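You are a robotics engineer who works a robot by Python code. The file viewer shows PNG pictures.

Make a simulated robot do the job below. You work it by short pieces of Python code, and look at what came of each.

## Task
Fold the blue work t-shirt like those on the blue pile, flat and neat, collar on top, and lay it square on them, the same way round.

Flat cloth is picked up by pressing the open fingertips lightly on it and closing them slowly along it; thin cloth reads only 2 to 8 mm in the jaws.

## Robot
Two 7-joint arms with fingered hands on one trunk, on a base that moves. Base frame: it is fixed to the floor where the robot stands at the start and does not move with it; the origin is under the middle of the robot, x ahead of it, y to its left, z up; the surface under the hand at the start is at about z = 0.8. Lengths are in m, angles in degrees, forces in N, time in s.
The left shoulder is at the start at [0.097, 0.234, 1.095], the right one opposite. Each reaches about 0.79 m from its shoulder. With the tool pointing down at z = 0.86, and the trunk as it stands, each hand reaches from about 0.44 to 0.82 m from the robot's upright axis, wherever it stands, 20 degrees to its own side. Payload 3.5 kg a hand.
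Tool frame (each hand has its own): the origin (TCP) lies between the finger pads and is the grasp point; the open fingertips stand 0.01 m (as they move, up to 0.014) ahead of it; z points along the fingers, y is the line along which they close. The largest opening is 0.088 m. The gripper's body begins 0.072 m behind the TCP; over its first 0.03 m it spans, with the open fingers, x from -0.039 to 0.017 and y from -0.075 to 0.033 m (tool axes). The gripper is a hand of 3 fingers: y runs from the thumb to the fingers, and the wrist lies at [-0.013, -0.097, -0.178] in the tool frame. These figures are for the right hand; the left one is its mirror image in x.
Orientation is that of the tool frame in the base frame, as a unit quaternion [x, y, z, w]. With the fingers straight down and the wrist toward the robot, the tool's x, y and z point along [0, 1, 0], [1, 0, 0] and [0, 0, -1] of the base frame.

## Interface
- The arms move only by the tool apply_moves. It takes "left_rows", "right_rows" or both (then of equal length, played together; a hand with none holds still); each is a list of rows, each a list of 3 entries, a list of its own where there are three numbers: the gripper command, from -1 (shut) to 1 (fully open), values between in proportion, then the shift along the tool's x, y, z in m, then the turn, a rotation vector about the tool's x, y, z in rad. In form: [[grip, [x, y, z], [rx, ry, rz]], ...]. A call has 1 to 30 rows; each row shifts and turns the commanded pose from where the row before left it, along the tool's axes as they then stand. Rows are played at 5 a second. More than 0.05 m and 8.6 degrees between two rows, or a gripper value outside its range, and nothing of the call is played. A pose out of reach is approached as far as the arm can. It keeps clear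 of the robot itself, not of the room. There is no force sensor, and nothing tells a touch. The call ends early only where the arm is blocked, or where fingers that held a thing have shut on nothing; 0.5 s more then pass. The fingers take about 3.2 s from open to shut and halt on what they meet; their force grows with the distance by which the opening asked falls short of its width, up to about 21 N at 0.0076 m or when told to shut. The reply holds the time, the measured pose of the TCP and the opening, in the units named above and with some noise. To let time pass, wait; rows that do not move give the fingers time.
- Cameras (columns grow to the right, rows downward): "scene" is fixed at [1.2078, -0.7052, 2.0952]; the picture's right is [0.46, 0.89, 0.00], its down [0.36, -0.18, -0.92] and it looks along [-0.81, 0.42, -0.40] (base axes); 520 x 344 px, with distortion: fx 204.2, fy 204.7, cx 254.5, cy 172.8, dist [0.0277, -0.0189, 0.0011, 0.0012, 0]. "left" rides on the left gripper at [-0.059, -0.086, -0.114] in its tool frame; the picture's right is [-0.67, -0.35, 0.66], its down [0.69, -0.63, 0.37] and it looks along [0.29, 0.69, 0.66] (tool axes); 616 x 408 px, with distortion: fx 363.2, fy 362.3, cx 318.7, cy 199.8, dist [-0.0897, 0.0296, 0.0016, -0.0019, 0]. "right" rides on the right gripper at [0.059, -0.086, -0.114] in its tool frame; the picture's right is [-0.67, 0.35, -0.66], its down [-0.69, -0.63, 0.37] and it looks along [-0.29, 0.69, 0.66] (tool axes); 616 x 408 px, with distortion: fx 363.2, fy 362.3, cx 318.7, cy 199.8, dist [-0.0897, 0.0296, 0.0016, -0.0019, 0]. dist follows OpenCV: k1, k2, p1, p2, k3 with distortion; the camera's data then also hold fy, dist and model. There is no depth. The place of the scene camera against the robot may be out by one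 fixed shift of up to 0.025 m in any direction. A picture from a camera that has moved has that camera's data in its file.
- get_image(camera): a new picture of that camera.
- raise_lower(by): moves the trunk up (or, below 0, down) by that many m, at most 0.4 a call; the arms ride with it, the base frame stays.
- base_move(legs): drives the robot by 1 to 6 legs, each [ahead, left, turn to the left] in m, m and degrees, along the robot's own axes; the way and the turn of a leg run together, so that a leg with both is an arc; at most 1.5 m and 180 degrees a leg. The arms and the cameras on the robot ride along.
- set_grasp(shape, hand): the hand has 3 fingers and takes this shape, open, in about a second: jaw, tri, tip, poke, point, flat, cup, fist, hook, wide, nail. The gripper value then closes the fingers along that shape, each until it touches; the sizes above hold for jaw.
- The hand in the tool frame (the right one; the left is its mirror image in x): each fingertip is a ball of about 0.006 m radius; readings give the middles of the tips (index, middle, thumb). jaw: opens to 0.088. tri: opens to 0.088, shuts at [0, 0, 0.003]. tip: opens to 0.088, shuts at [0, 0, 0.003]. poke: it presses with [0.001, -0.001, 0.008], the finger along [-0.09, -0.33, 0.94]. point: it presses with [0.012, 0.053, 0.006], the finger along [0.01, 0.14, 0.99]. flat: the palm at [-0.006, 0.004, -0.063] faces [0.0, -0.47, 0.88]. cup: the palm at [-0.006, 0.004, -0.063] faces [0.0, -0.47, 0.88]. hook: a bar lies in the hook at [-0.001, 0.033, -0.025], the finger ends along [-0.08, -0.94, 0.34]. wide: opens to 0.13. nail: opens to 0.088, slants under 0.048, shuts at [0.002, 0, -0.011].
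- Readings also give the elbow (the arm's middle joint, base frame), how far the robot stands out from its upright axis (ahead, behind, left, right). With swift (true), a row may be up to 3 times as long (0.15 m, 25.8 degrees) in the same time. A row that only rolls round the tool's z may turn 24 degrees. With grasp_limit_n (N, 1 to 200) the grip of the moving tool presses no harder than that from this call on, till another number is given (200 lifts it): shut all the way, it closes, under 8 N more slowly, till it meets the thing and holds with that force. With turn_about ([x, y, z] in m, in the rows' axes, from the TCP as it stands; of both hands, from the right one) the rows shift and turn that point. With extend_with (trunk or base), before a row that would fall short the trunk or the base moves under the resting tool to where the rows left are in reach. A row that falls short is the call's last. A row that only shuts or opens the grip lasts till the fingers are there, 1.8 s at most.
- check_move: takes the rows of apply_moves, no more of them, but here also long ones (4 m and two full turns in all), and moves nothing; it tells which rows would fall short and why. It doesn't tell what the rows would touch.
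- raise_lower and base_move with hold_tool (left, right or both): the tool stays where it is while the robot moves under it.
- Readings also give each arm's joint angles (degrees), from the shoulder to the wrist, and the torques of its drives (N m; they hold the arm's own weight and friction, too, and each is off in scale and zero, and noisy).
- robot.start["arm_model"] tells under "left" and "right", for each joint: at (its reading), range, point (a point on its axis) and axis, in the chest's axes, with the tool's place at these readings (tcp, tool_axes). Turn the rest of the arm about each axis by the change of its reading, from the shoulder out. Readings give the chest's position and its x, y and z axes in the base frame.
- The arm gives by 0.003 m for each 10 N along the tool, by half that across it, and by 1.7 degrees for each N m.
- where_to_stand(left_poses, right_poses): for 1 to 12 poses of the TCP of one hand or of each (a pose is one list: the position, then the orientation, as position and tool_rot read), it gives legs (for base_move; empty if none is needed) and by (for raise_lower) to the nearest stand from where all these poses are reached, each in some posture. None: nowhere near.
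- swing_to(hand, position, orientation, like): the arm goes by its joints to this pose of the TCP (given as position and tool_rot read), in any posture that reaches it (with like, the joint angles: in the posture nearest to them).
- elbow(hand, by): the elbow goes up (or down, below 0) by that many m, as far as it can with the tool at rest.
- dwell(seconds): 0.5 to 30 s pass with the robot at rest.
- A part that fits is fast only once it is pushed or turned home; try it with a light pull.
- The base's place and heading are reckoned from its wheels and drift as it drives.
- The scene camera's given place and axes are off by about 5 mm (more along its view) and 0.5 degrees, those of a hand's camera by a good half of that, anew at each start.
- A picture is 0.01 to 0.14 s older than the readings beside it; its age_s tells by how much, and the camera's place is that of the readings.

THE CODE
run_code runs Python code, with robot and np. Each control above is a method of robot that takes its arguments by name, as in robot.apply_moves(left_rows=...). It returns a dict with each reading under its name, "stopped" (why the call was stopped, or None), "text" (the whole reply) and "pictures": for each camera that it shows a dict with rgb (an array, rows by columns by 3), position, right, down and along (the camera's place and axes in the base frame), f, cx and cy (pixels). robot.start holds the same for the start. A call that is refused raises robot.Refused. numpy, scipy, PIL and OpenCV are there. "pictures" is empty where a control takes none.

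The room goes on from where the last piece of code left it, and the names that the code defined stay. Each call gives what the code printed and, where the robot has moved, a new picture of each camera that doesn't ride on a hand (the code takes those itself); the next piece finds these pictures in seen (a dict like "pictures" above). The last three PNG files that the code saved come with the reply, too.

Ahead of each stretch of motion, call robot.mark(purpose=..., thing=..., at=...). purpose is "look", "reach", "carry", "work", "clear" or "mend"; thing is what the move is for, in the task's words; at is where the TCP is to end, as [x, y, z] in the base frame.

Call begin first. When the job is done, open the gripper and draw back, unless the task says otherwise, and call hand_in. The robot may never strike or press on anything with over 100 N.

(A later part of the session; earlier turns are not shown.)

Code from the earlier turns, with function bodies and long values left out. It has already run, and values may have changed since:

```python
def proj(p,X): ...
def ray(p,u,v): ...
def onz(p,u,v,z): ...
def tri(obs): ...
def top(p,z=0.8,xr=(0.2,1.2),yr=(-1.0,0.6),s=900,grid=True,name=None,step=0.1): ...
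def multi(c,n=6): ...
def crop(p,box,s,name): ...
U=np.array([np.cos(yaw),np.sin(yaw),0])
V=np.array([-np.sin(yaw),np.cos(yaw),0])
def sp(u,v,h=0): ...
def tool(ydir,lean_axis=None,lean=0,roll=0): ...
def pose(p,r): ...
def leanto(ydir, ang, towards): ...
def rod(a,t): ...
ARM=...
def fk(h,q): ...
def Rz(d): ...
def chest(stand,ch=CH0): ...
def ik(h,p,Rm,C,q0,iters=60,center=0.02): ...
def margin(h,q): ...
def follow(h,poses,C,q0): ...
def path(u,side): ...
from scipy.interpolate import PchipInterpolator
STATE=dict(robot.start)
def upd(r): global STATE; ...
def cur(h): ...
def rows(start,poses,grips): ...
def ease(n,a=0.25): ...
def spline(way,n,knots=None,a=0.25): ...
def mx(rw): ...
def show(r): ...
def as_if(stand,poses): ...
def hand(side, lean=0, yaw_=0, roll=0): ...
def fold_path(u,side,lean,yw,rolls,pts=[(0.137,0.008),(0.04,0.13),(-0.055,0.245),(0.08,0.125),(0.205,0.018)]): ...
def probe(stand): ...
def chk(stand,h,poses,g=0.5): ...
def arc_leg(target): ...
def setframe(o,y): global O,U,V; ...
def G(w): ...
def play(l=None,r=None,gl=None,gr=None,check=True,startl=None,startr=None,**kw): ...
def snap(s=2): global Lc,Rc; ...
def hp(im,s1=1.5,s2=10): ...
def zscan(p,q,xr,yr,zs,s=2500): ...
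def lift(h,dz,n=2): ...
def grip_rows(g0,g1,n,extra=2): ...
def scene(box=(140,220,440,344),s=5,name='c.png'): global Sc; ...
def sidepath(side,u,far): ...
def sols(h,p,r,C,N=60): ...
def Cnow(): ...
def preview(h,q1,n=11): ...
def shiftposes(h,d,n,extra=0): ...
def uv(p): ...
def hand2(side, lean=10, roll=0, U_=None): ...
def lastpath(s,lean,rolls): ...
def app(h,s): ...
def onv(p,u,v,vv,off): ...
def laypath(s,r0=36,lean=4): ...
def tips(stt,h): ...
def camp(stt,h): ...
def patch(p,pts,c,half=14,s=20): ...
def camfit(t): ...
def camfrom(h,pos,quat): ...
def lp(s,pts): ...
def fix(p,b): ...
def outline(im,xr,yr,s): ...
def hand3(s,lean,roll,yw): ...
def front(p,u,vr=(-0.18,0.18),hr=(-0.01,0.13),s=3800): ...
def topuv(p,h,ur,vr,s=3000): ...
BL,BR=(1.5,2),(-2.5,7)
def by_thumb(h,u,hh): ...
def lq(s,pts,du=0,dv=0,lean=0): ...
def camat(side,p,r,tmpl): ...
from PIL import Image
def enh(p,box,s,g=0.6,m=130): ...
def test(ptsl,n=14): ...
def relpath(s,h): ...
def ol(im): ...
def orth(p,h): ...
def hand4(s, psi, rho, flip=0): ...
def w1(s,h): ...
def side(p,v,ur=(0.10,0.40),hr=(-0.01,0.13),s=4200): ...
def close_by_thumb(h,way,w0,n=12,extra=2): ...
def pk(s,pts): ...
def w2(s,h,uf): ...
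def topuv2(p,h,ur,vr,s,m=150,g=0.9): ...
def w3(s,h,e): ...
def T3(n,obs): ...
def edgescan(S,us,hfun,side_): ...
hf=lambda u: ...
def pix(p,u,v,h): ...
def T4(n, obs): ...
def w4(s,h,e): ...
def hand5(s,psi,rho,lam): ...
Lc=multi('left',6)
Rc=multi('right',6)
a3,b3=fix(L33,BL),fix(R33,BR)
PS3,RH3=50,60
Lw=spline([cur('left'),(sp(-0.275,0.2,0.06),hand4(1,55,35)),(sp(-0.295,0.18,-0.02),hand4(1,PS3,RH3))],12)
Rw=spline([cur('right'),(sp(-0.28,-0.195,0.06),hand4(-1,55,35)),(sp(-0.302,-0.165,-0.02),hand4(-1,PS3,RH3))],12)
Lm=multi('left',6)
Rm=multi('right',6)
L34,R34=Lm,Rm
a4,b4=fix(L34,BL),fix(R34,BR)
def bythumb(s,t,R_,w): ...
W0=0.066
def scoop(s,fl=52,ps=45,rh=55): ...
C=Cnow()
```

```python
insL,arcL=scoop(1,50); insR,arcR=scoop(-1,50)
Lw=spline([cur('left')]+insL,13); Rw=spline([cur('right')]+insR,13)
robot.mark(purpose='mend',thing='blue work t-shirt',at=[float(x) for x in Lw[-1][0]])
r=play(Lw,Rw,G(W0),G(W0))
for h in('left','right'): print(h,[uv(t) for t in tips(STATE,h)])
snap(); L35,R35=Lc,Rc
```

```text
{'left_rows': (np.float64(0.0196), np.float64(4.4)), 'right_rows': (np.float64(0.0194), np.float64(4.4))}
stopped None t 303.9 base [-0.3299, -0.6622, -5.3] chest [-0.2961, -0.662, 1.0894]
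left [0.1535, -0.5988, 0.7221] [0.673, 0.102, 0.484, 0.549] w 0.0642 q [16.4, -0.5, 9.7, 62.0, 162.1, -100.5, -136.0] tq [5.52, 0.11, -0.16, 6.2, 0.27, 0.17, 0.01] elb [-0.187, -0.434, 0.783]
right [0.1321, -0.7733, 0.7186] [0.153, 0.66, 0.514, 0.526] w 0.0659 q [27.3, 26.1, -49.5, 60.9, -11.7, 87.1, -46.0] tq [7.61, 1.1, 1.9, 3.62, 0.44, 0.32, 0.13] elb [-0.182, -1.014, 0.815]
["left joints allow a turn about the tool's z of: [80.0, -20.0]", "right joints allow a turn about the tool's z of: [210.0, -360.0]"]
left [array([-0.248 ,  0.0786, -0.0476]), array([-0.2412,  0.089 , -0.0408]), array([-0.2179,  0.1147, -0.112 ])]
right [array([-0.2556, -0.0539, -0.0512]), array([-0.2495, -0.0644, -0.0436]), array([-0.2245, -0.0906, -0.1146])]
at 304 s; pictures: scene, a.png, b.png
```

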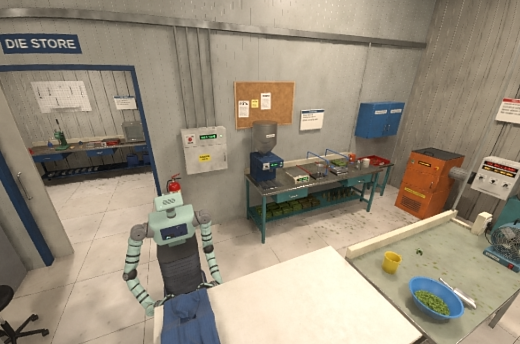

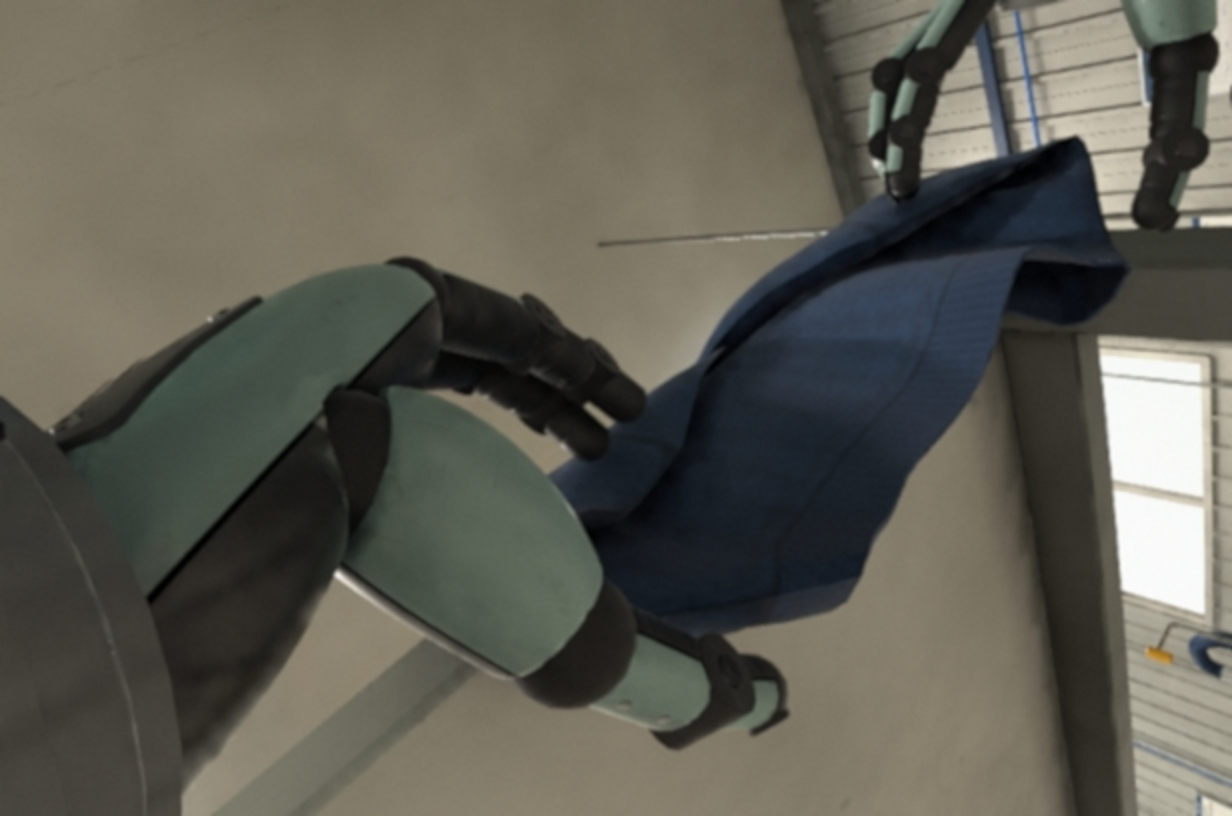

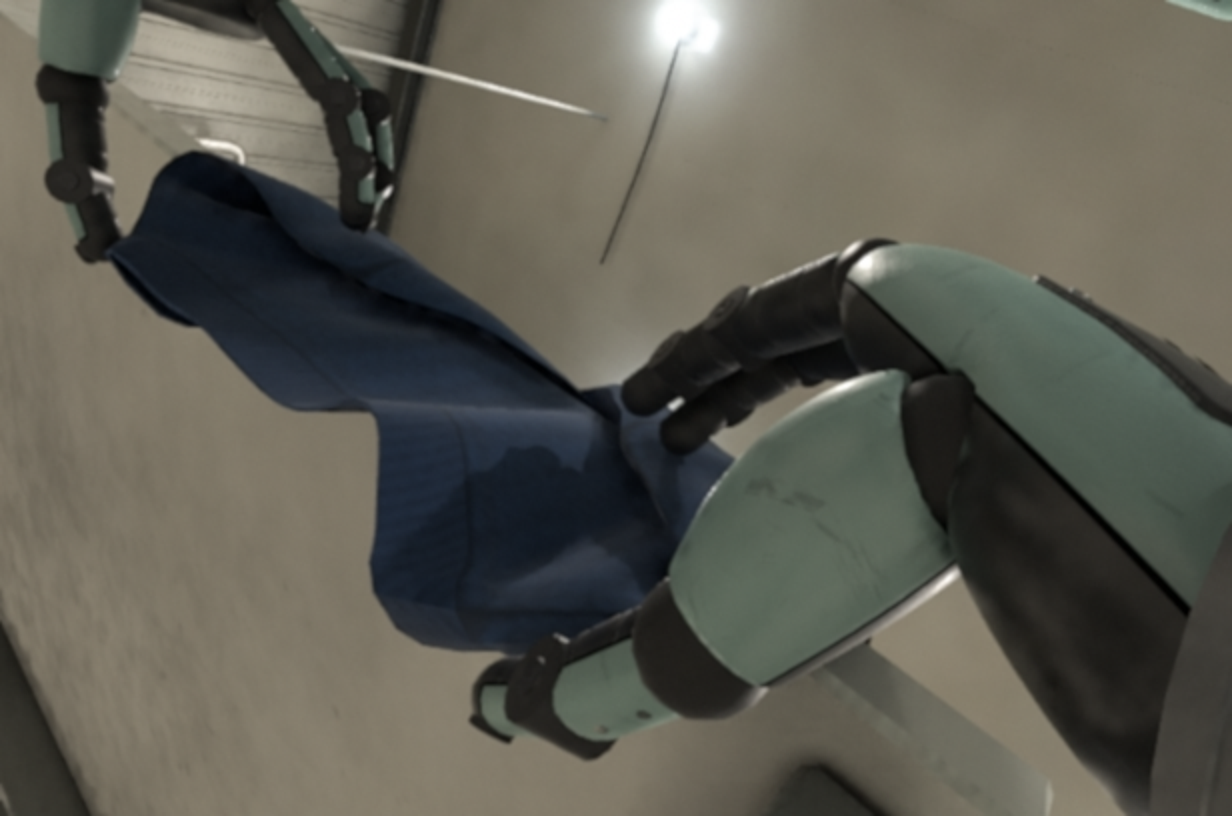

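```python
Lw=spline([cur('left')]+arcL,14); Rw=spline([cur('right')]+arcR,14)
robot.mark(purpose='mend',thing='blue work t-shirt',at=[float(x) for x in Lw[-1][0]])
gs=list(np.linspace(G(W0),G(W0),14))
r=play(Lw,Rw,gs,gs)
for h in('left','right'): print(h,[uv(t) for t in tips(STATE,h)])
snap(); scene((140,265,240,344),12)
```

```text
{'left_rows': (np.float64(0.0105), np.float64(2.5)), 'right_rows': (np.float64(0.0143), np.float64(2.5))}
stopped None t 307.1 base [-0.3298, -0.6622, -5.3] chest [-0.2967, -0.662, 1.0892]
left [0.1207, -0.5896, 0.805] [0.775, 0.213, 0.324, 0.5] w 0.0642 q [-2.3, 9.0, -4.1, 108.4, 135.0, -50.7, -110.1] tq [2.92, 0.34, 0.98, 6.95, 0.36, 0.05, -0.07] elb [-0.282, -0.376, 0.787]
right [0.0911, -0.7759, 0.8054] [0.277, 0.754, 0.472, 0.363] w 0.0659 q [12.1, 43.4, -42.1, 111.0, 23.3, 33.1, -27.6] tq [4.82, 3.35, 2.5, 4.29, 0.16, 0.46, 0.09] elb [-0.264, -1.096, 0.848]
["left joints allow a turn about the tool's z of: [350.0, -80.0]", "right joints allow a turn about the tool's z of: [70.0, -220.0]"]
left [array([-0.2669,  0.085 ,  0.0382]), array([-0.2578,  0.0955,  0.0414]), array([-0.2678,  0.1213, -0.0328])]
right [array([-0.2812, -0.0594,  0.0385]), array([-0.2725, -0.07  ,  0.0426]), array([-0.2818, -0.0969, -0.0318])]
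at 310 s; pictures: scene, a.png, b.png, c.png
```

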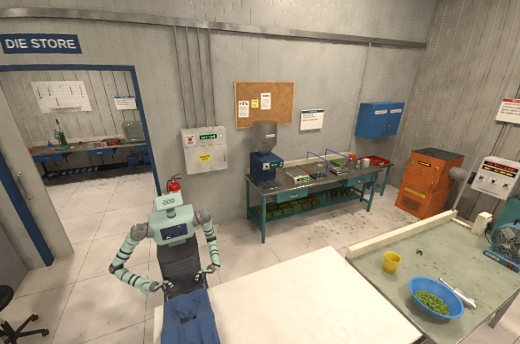

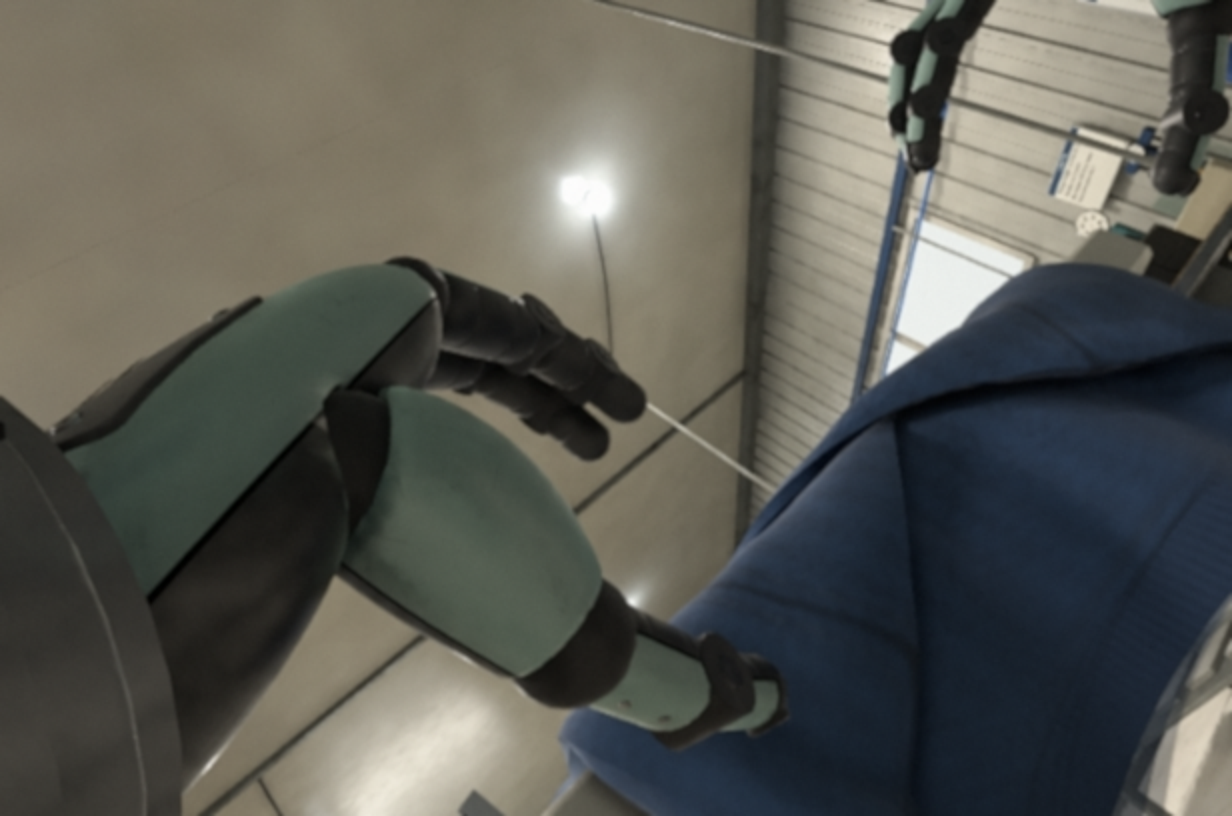

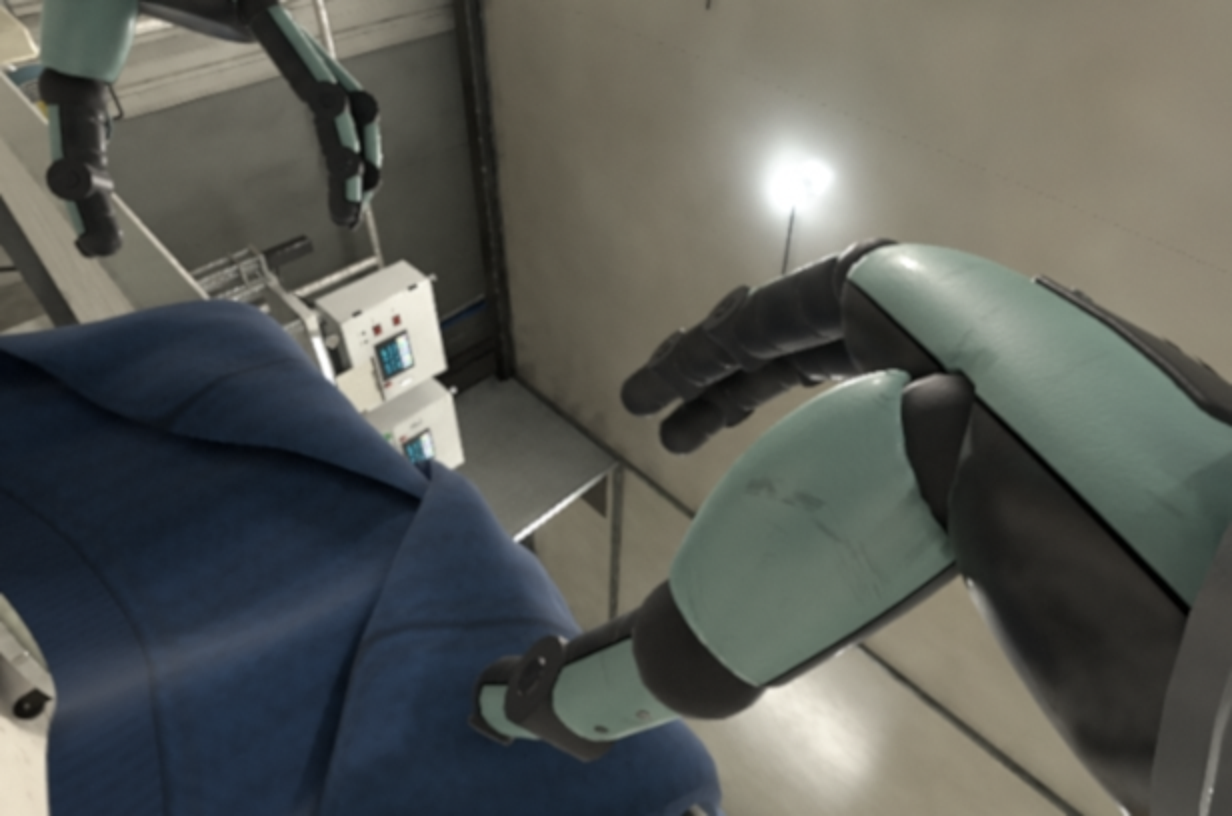

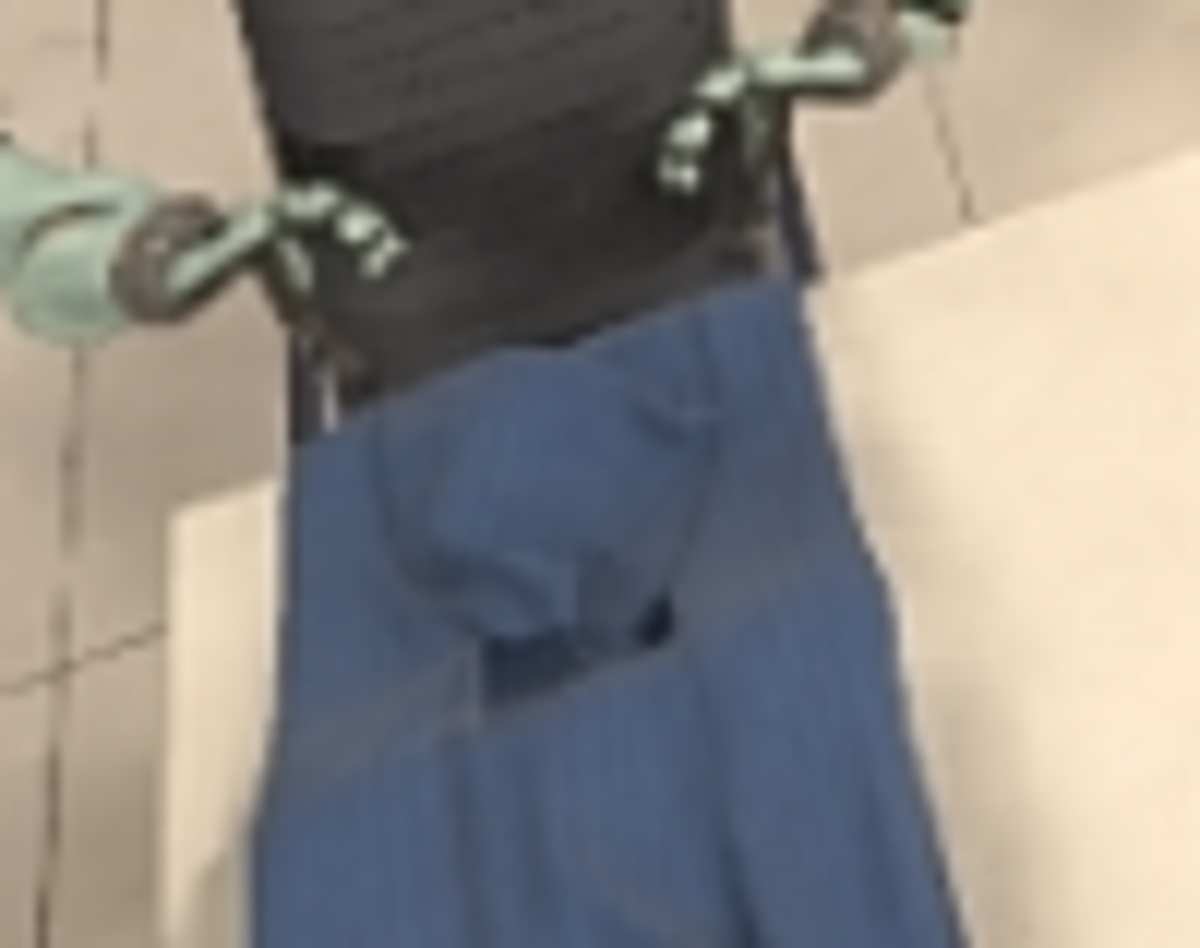

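```python
def scoop2(s,h):
    if s>0: t0=(-0.272,0.135,-0.108); t1=(-0.217,0.116,-0.113); t2=(-0.219,0.117,-0.088); t3=(-0.227,0.117,-0.064)
    else:   t0=(-0.280,-0.112,-0.112); t1=(-0.226,-0.094,-0.117); t2=(-0.228,-0.097,-0.092); t3=(-0.238,-0.100,-0.067)
    Rf=hand4(s,45,55,50)
    W=spline([cur(h),bythumb(s,t0,hand4(s,45,55,42),W0),bythumb(s,t1,Rf,W0)],11); g=[G(W0)]*11
    f=PchipInterpolator([0,0.45,1],np.array([t1,t2,t3]))
    for i in range(1,15):
        w=W0*(1-i/14); W.append(bythumb(s,f(min(1,i/13)),Rf,max(w,0.003))); g.append(G(w))
    return W+[W[-1]]*2,g+[-1]*2
Lw,gl_=scoop2(1,'left'); Rw,gr_=scoop2(-1,'right')
robot.mark(purpose='mend',thing='blue work t-shirt',at=[float(x) for x in Lw[-1][0]])
r=play(Lw,Rw,gl_,gr_,grasp_limit_n=14)
for h in('left','right'): print(h,[uv(t) for t in tips(STATE,h)],STATE[h+'_fingertips'])
Lm=multi('left',6);Rm=multi('right',6)
Image.fromarray(enh(Lm,(216,0,616,408),3,0.7,130)).save('a.png'); Image.fromarray(enh(Rm,(0,0,400,408),3,0.7,130)).save('b.png')
```

```text
{'left_rows': (np.float64(0.02), np.float64(3.0)), 'right_rows': (np.float64(0.0198), np.float64(3.0))}
stopped None t 315.8 base [-0.3298, -0.6622, -5.3] chest [-0.2963, -0.6621, 1.0896]
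left [0.1592, -0.5848, 0.7427] [0.671, 0.099, 0.484, 0.553] w 0.0078 q [15.5, 1.4, 9.1, 66.9, 162.5, -98.0, -133.3] tq [5.63, 0.39, 0.28, 6.1, 0.35, 0.15, -0.06] elb [-0.19, -0.424, 0.783]
right [0.1313, -0.7943, 0.7397] [0.154, 0.662, 0.509, 0.528] w 0.0074 q [25.0, 31.0, -47.2, 68.9, -9.7, 82.2, -42.9] tq [7.55, 2.76, 2.17, 3.85, 0.45, 0.37, 0.1] elb [-0.194, -1.039, 0.823]
["left joints allow a turn about the tool's z of: [90.0, -30.0]", "right joints allow a turn about the tool's z of: [200.0, -360.0]"]
left [array([-0.2325,  0.1059, -0.053 ]), array([-0.2269,  0.1169, -0.0445]), array([-0.2272,  0.1151, -0.0618])] [[-0.0048, 0.0079, 0.0029], [0.0101, 0.0086, 0.0017], [-0.0006, -0.0051, 0.0011]]
right [array([-0.2441, -0.088 , -0.0575]), array([-0.2373, -0.1   , -0.0494]), array([-0.2375, -0.098 , -0.0664])] [[0.0063, 0.0072, 0.0026], [-0.0096, 0.0066, 0.0018], [0.0011, -0.0067, 0.0015]]
at 322 s; pictures: scene, a.png, b.png
```

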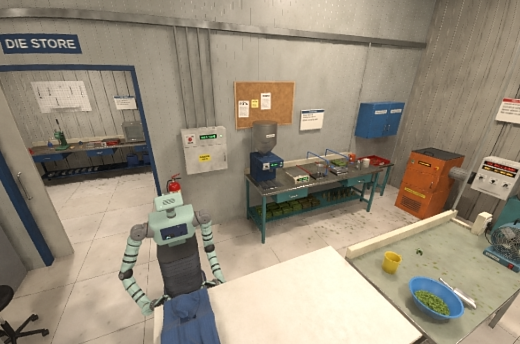

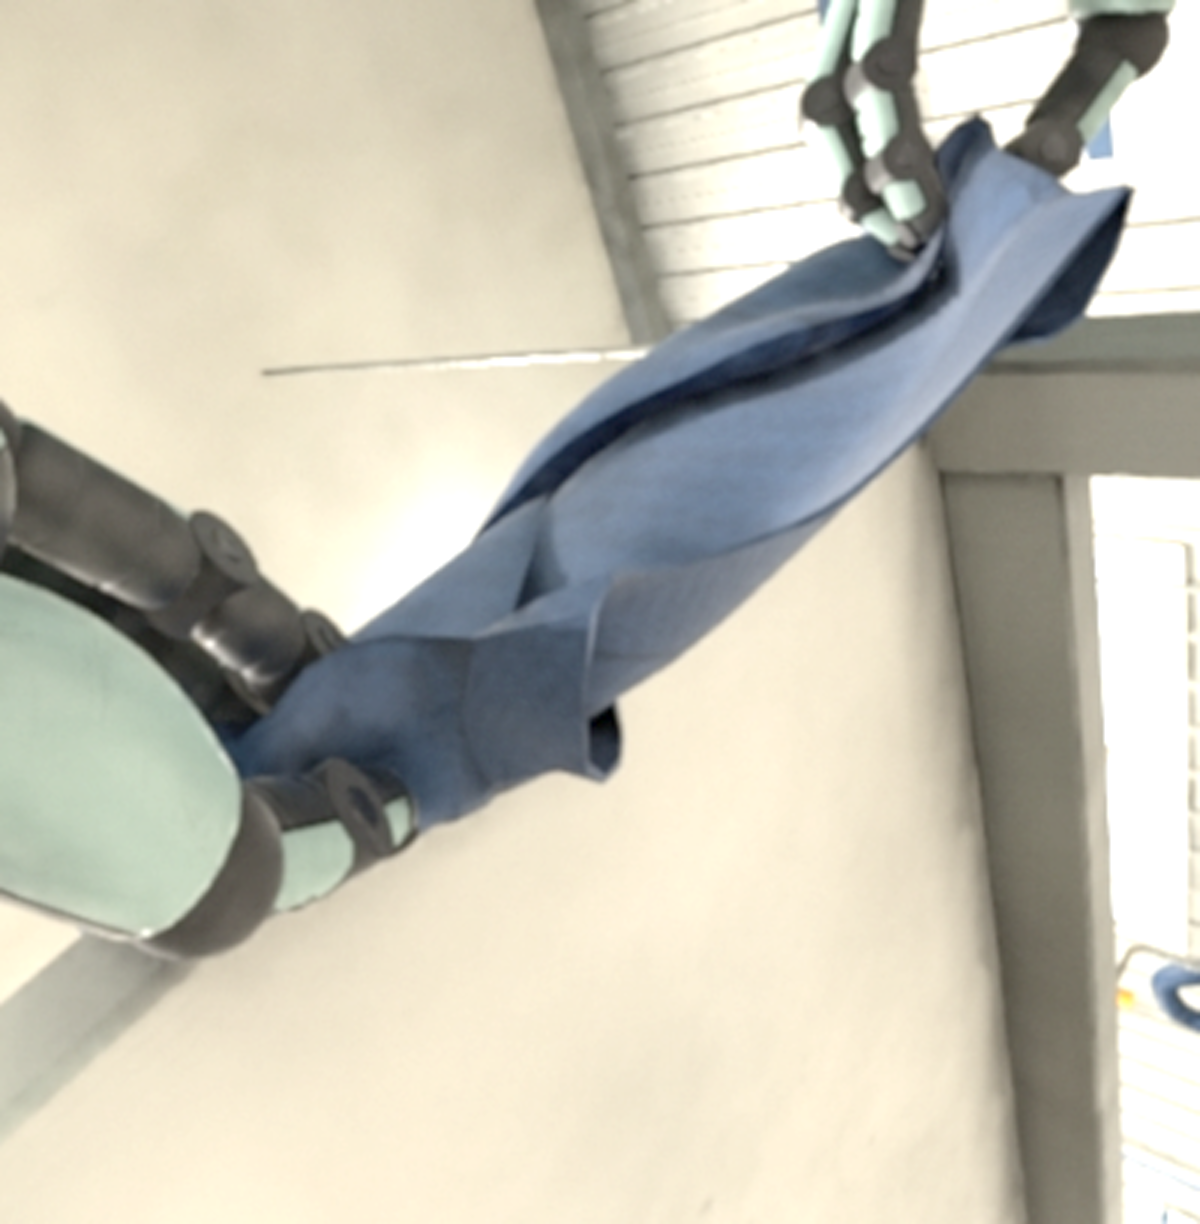

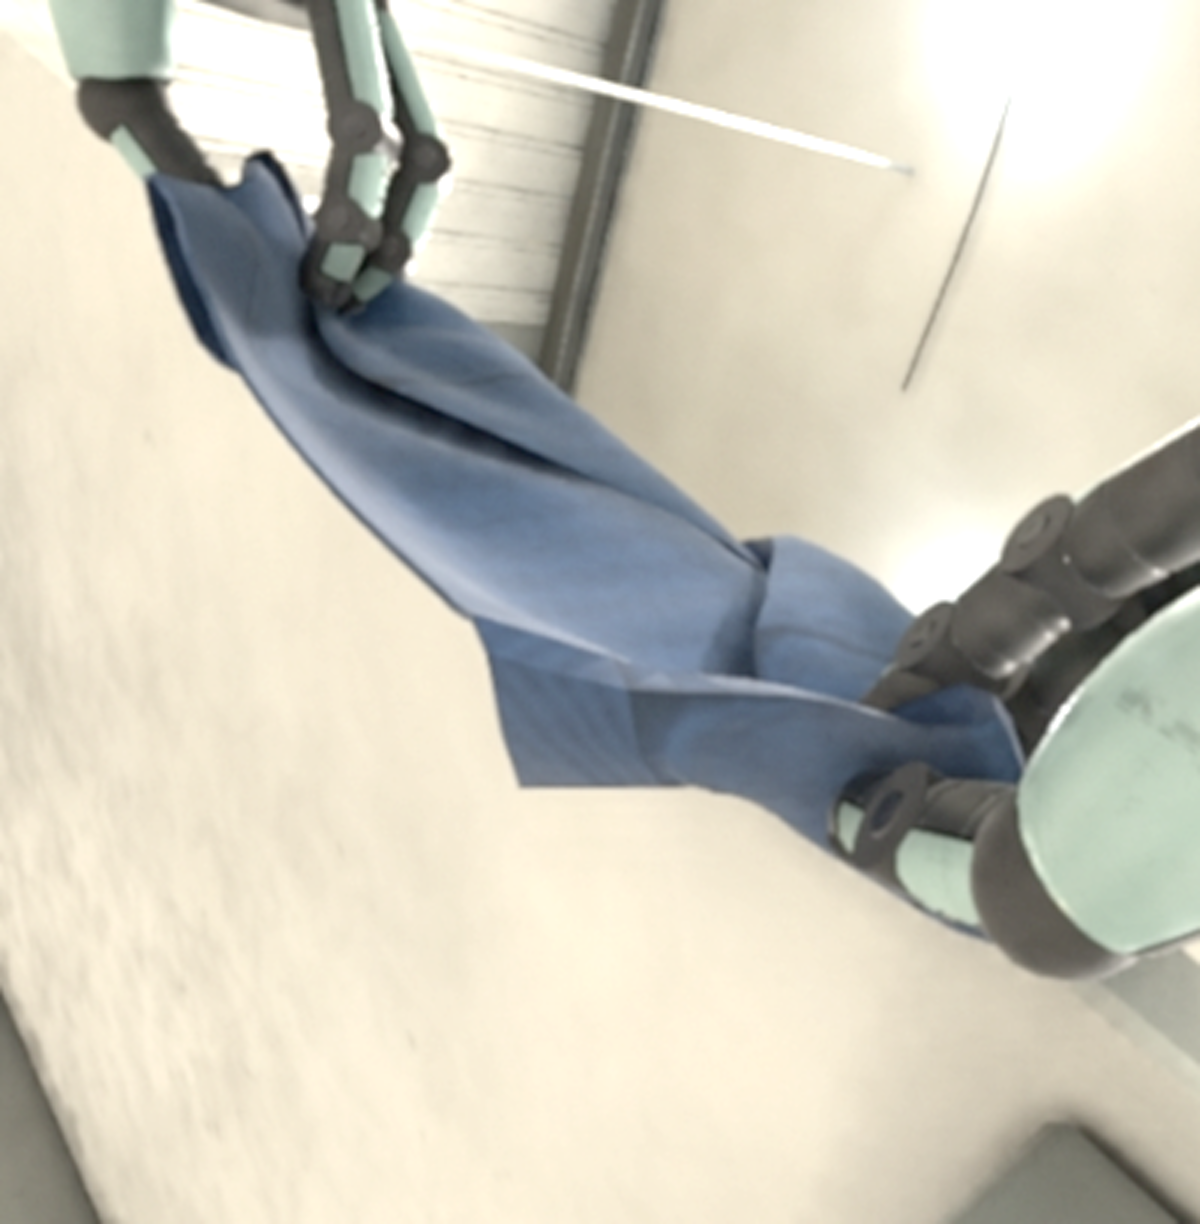

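```python
import inspect
snap(); scene((130,250,290,344),8)
for h in('left','right'):
    p,r=cur(h); print(h,uv(p),[ (np.array([a@U,a@V,a[2]])).round(2) for a in r.as_matrix().T])
```

```text
left [-0.2297  0.1141 -0.0573] [array([0.46, 0.71, 0.54]), array([-0.37, -0.4 ,  0.84]), array([ 0.81, -0.58,  0.08])]
right [-0.2407 -0.0969 -0.0603] [array([-0.45,  0.71, -0.54]), array([-0.37,  0.41,  0.84]), array([0.81, 0.58, 0.08])]
at 327 s; pictures: a.png, b.png, c.png
```

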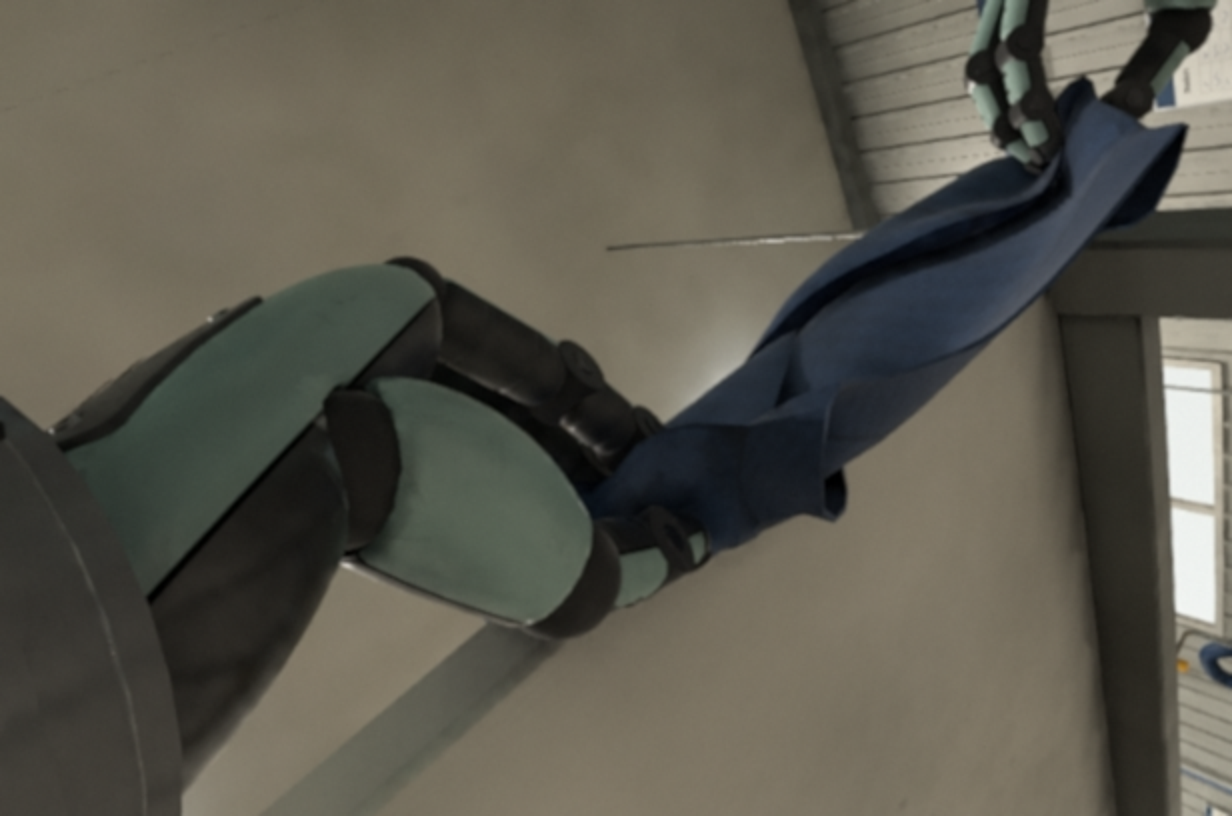

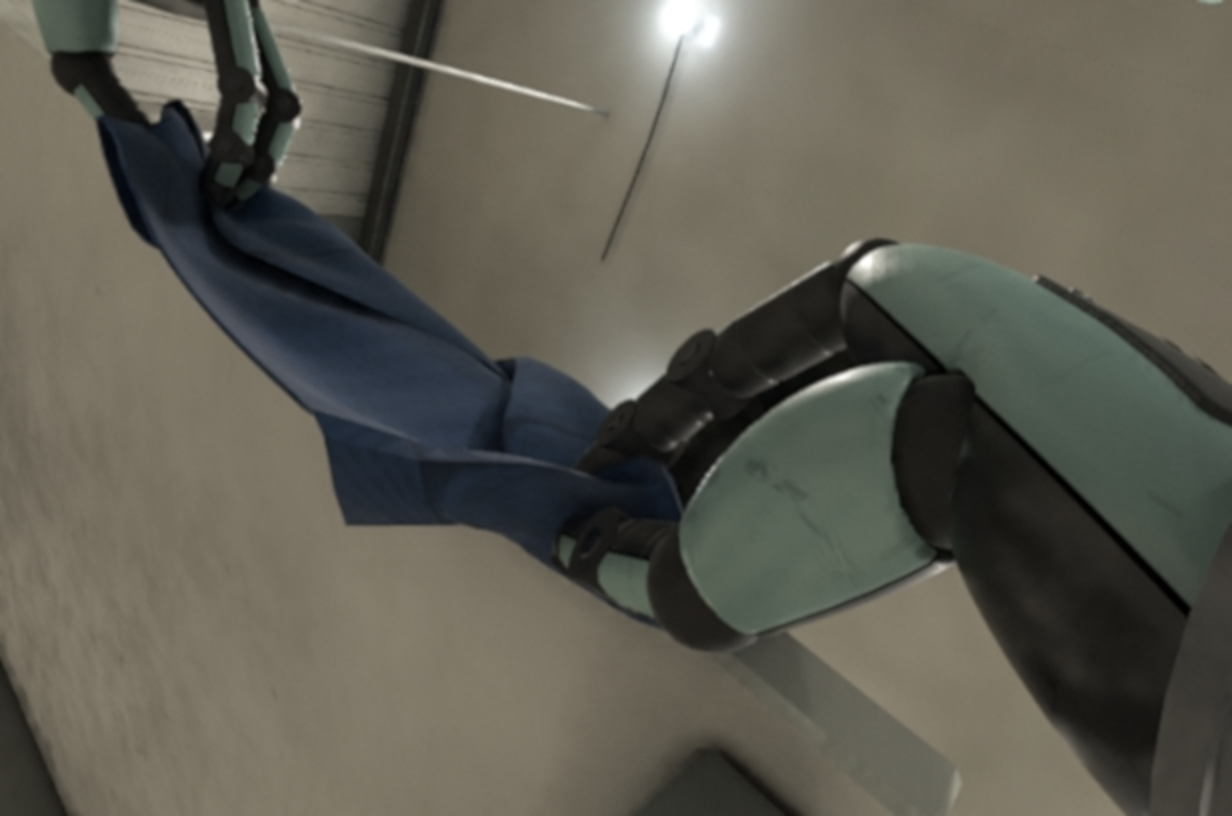

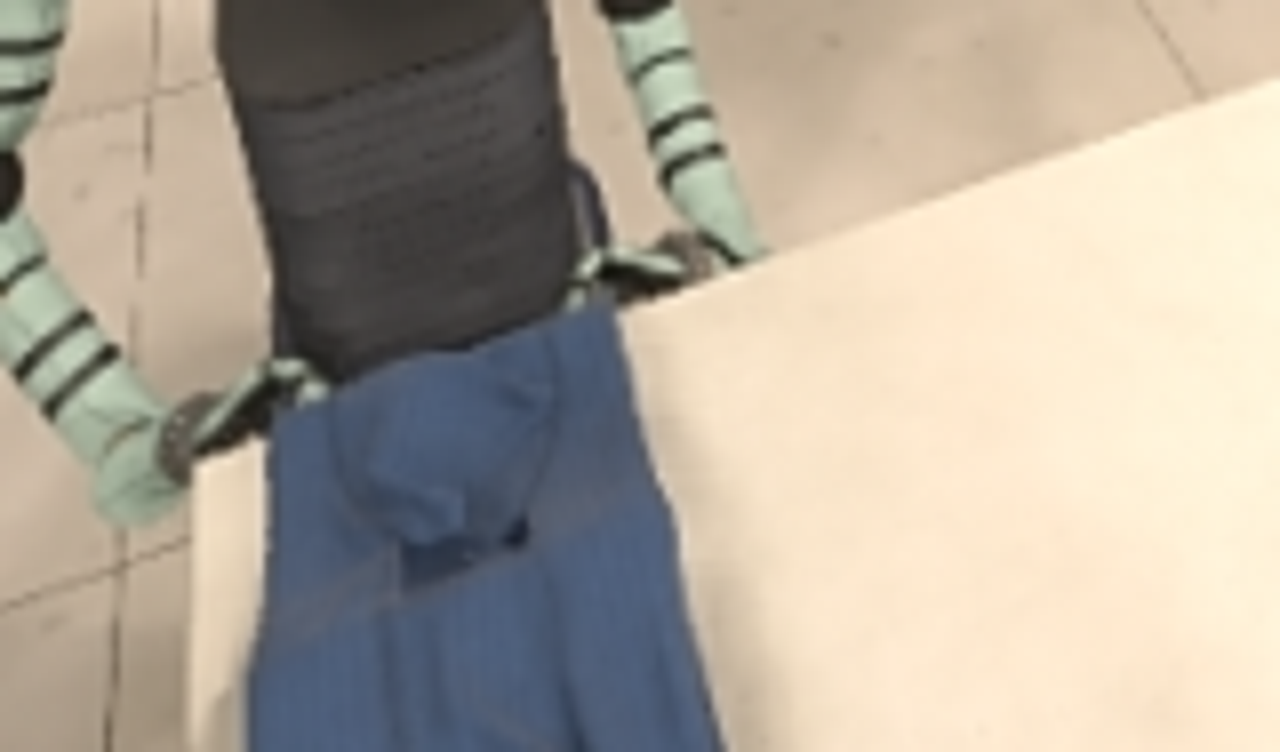

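```python
def W1(s):
    h='left' if s>0 else 'right'; p,r=cur(h); u0,v0,h0=uv(p); vt=0.111 if s>0 else -0.104
    return [(p,r),(sp(u0-0.026,v0+0.3*(vt-v0),-0.036),hand4(s,45,53,40)),(sp(-0.278+(0 if s>0 else -0.006),v0+0.7*(vt-v0),-0.003),hand4(s,46,48,25)),(sp(-0.298,vt,0.045),hand4(s,48,42,8))]
PL=spline(W1(1),13);PR=spline(W1(-1),13)
for h,P in(('left',PL),('right',PR)):
    for (p,r),(q,e,pts) in list(zip(P,follow(h,P,Cnow(),STATE[h+'_joint angles'])))[::3]:
        print(h,uv(p),q.round(0),round(e,4),uv(pts[3]))
print(robot.check_move(left_rows=rows(cur('left'),PL,-1),right_rows=rows(cur('right'),PR,-1))['text'])
print(ARM['left']['rng'].T,ARM['right']['rng'].T)
```

```text
left [-0.2336  0.114  -0.0545] [  16.   -4.   18.   69.  155. -102. -126.] 0.0003 [-0.5942  0.2203 -0.017 ]
left [-0.259   0.113  -0.0321] [   5.  -10.   17.   91.  138.  -87. -112.] 0.0001 [-0.652   0.1936 -0.0162]
left [-0.276   0.112  -0.0067] [ -5.  -5.   6. 110. 120. -63. -98.] 0.0001 [-0.6997  0.2208 -0.0132]
left [-0.2904  0.1113  0.0239] [ -7.   9.  -4. 127.  91. -43. -65.] 0.0 [-0.7147  0.2853 -0.007 ]
left [-0.298  0.111  0.045] [ -5.  13.  -6. 135.  70. -48. -33.] 0.0 [-0.7031  0.3057 -0.0059]
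right [-0.2448 -0.0972 -0.057 ] [ 24.  32. -47.  71.  -8.  79. -41.] 0.0 [-0.5511 -0.3712  0.0234]
right [-0.2697 -0.0993 -0.0316] [ 16.  40. -44.  93.   6.  55. -32.] 0.0 [-0.5942 -0.4124  0.0372]
right [-0.2826 -0.1016 -0.0065] [  9.  44. -39. 112.  23.  29. -25.] 0.0 [-0.6262 -0.4351  0.0509]
right [-0.2929 -0.1033  0.0239] [  2.  41. -27. 127.  39.  -4. -18.] 0.0 [-0.6598 -0.4257  0.0435]
right [-0.298 -0.104  0.045] [  1.  34. -19. 135.  44. -27.  -7.] 0.0 [-0.6689 -0.4012  0.0272]
every row is in reach
left fingertips at the last pose, as now bent (base frame): [[0.091, -0.593, 0.849], [0.102, -0.582, 0.852], [0.088, -0.582, 0.841]]
right fingertips at the last pose, as now bent (base frame): [[0.076, -0.788, 0.847], [0.084, -0.8, 0.849], [0.07, -0.798, 0.838]]
[[ -66.  -23. -147.    2. -164. -164. -172.]
 [ 170.  147.  147.  144.  164.  164.  172.]] [[ -66.  -23. -147.    2. -164. -164. -172.]
 [ 170.  147.  147.  144.  164.  164.  172.]]
at 327 s; pictures: scene
```

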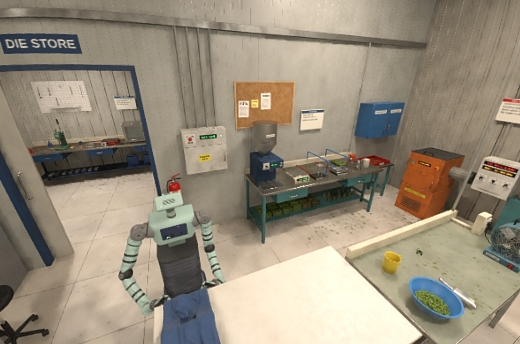

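```python
robot.mark(purpose='mend',thing='blue work t-shirt',at=[float(a) for a in (PL[-1][0]+PR[-1][0])/2])
res=play(PL,PR,-1,-1)
snap(); scene((130,250,290,344),8)
```

```text
{'left_rows': (np.float64(0.0128), np.float64(4.9)), 'right_rows': (np.float64(0.0137), np.float64(4.9))}
stopped None t 329.7 base [-0.3298, -0.6622, -5.3] chest [-0.297, -0.6619, 1.0893]
left [0.0907, -0.583, 0.8449] [0.855, 0.32, 0.191, 0.361] w 0.0074 q [-4.6, 21.3, -9.6, 135.9, 63.4, -39.0, -26.5] tq [2.5, 1.77, 2.02, 6.62, 0.19, 0.56, -0.07] elb [-0.286, -0.315, 0.805]
right [0.0737, -0.797, 0.8454] [0.388, 0.827, 0.344, 0.22] w 0.0042 q [0.3, 33.5, -18.1, 135.7, 45.7, -28.5, -8.1] tq [2.98, 2.03, 1.59, 5.08, 0.22, 0.53, 0.09] elb [-0.322, -1.06, 0.826]
["left joints allow a turn about the tool's z of: [250.0, -30.0]", "right joints allow a turn about the tool's z of: [40.0, -130.0]"]
at 331 s; pictures: scene, a.png, b.png, c.png
```

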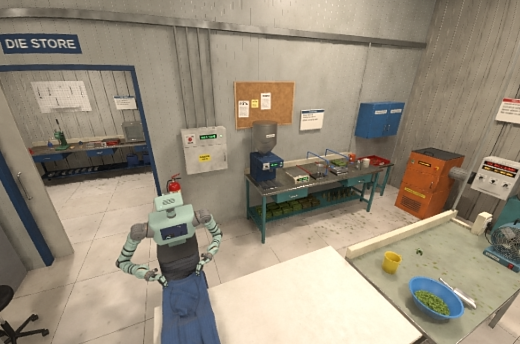

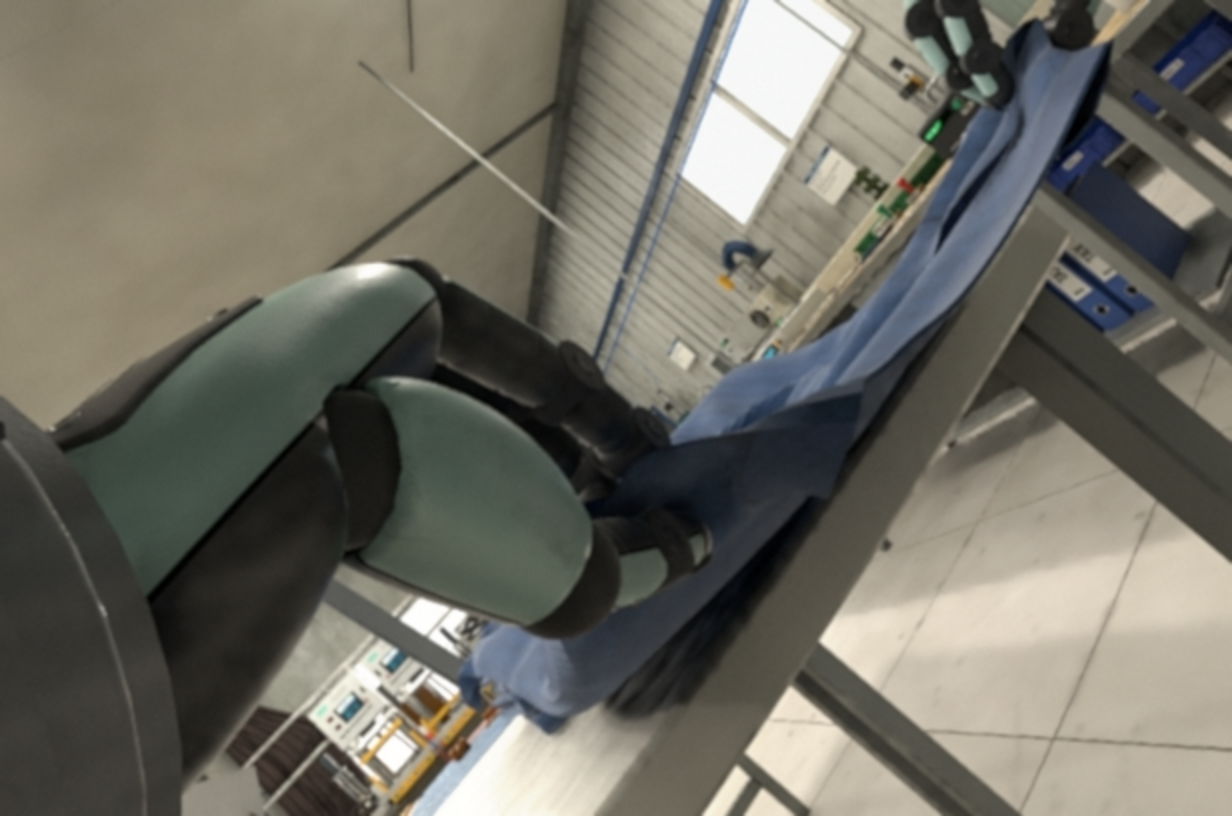

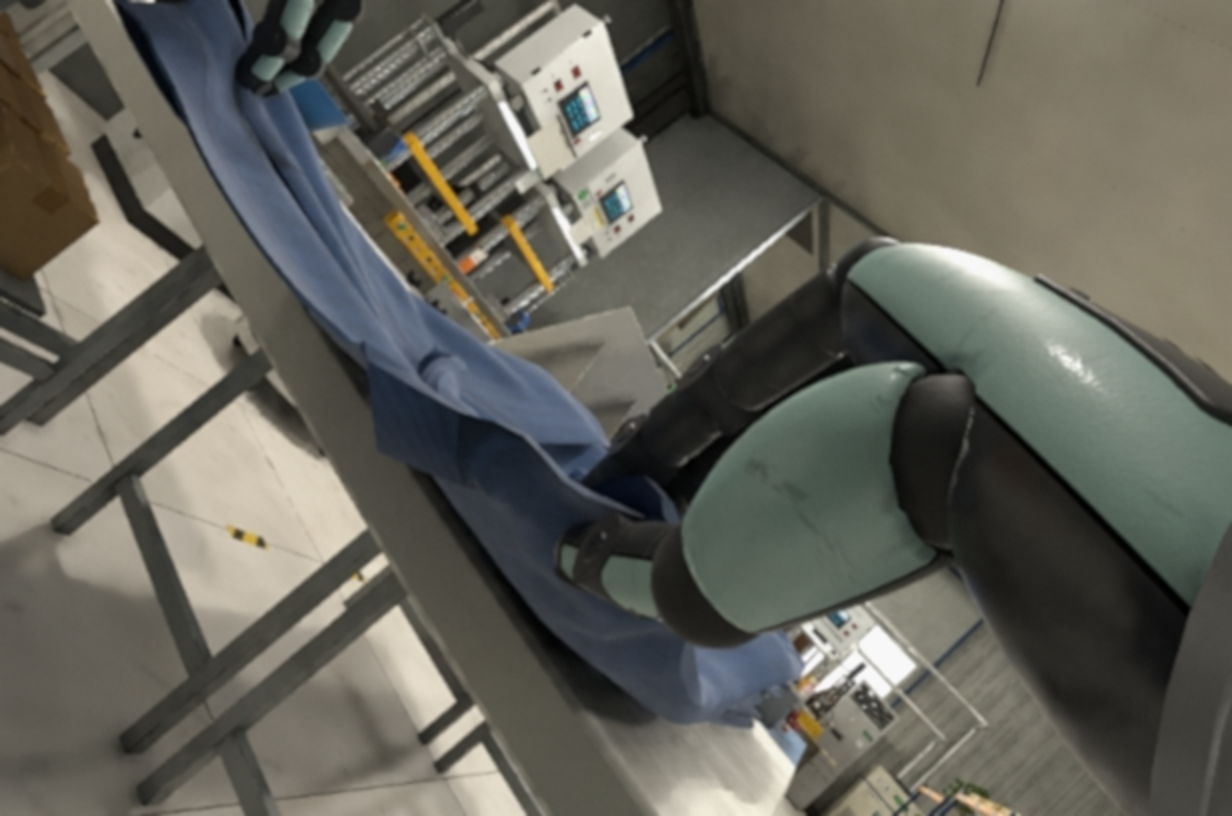

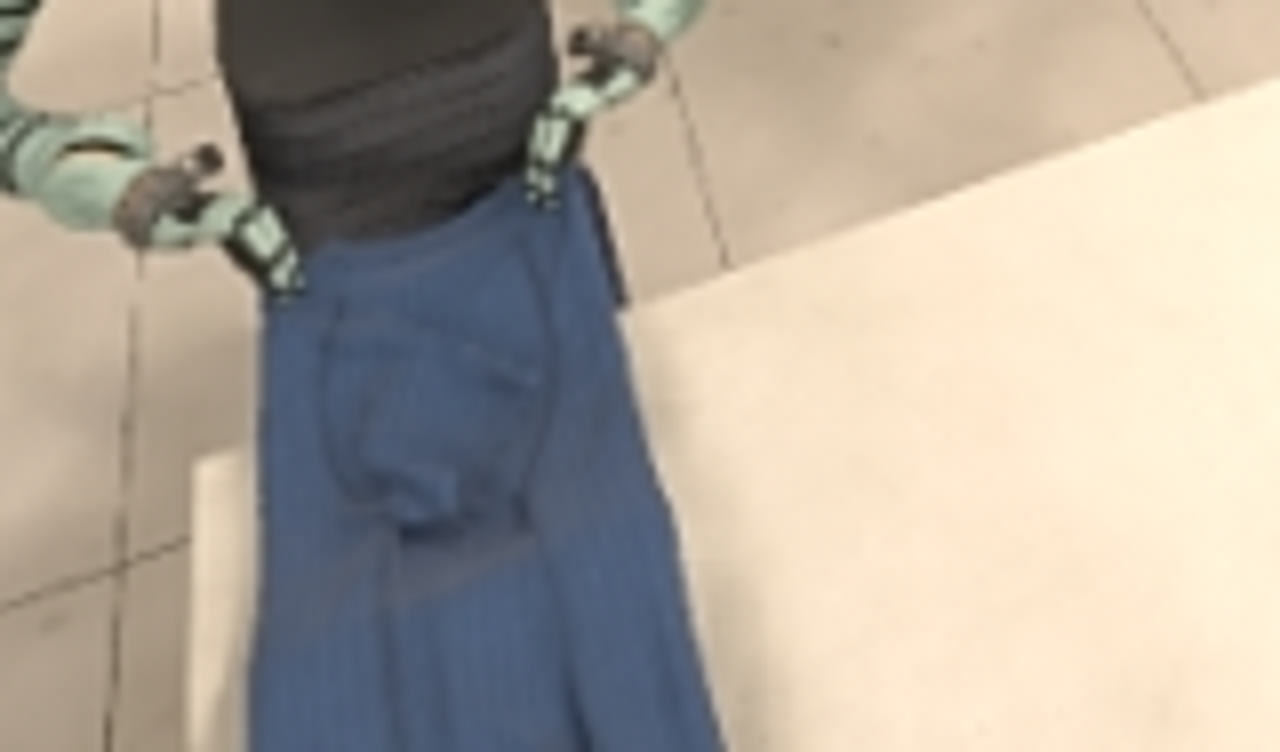

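```python
Lc=multi('left',6);Rc=multi('right',6)
a=np.hstack([enh(Lc,(430,0,600,150),4,0.7,200),enh(Rc,(40,0,210,150),4,0.7,200)])
b=np.hstack([enh(Lc,(240,170,410,320),4,0.6,150),enh(Rc,(210,170,380,320),4,0.6,150)])
Image.fromarray(np.vstack([a,b])).save('a.png')
S=multi('scene',6)
Image.fromarray(topuv2(S,0.05,(-0.36,0.1),(-0.25,0.25),1800,m=200)).save('b.png')
r=robot.get_image(camera='left'); print({k:r[k] for k in r if 'width' in k or 'fingertips' in k})
```

```text
{}
at 331 s; pictures: a.png, b.png
```

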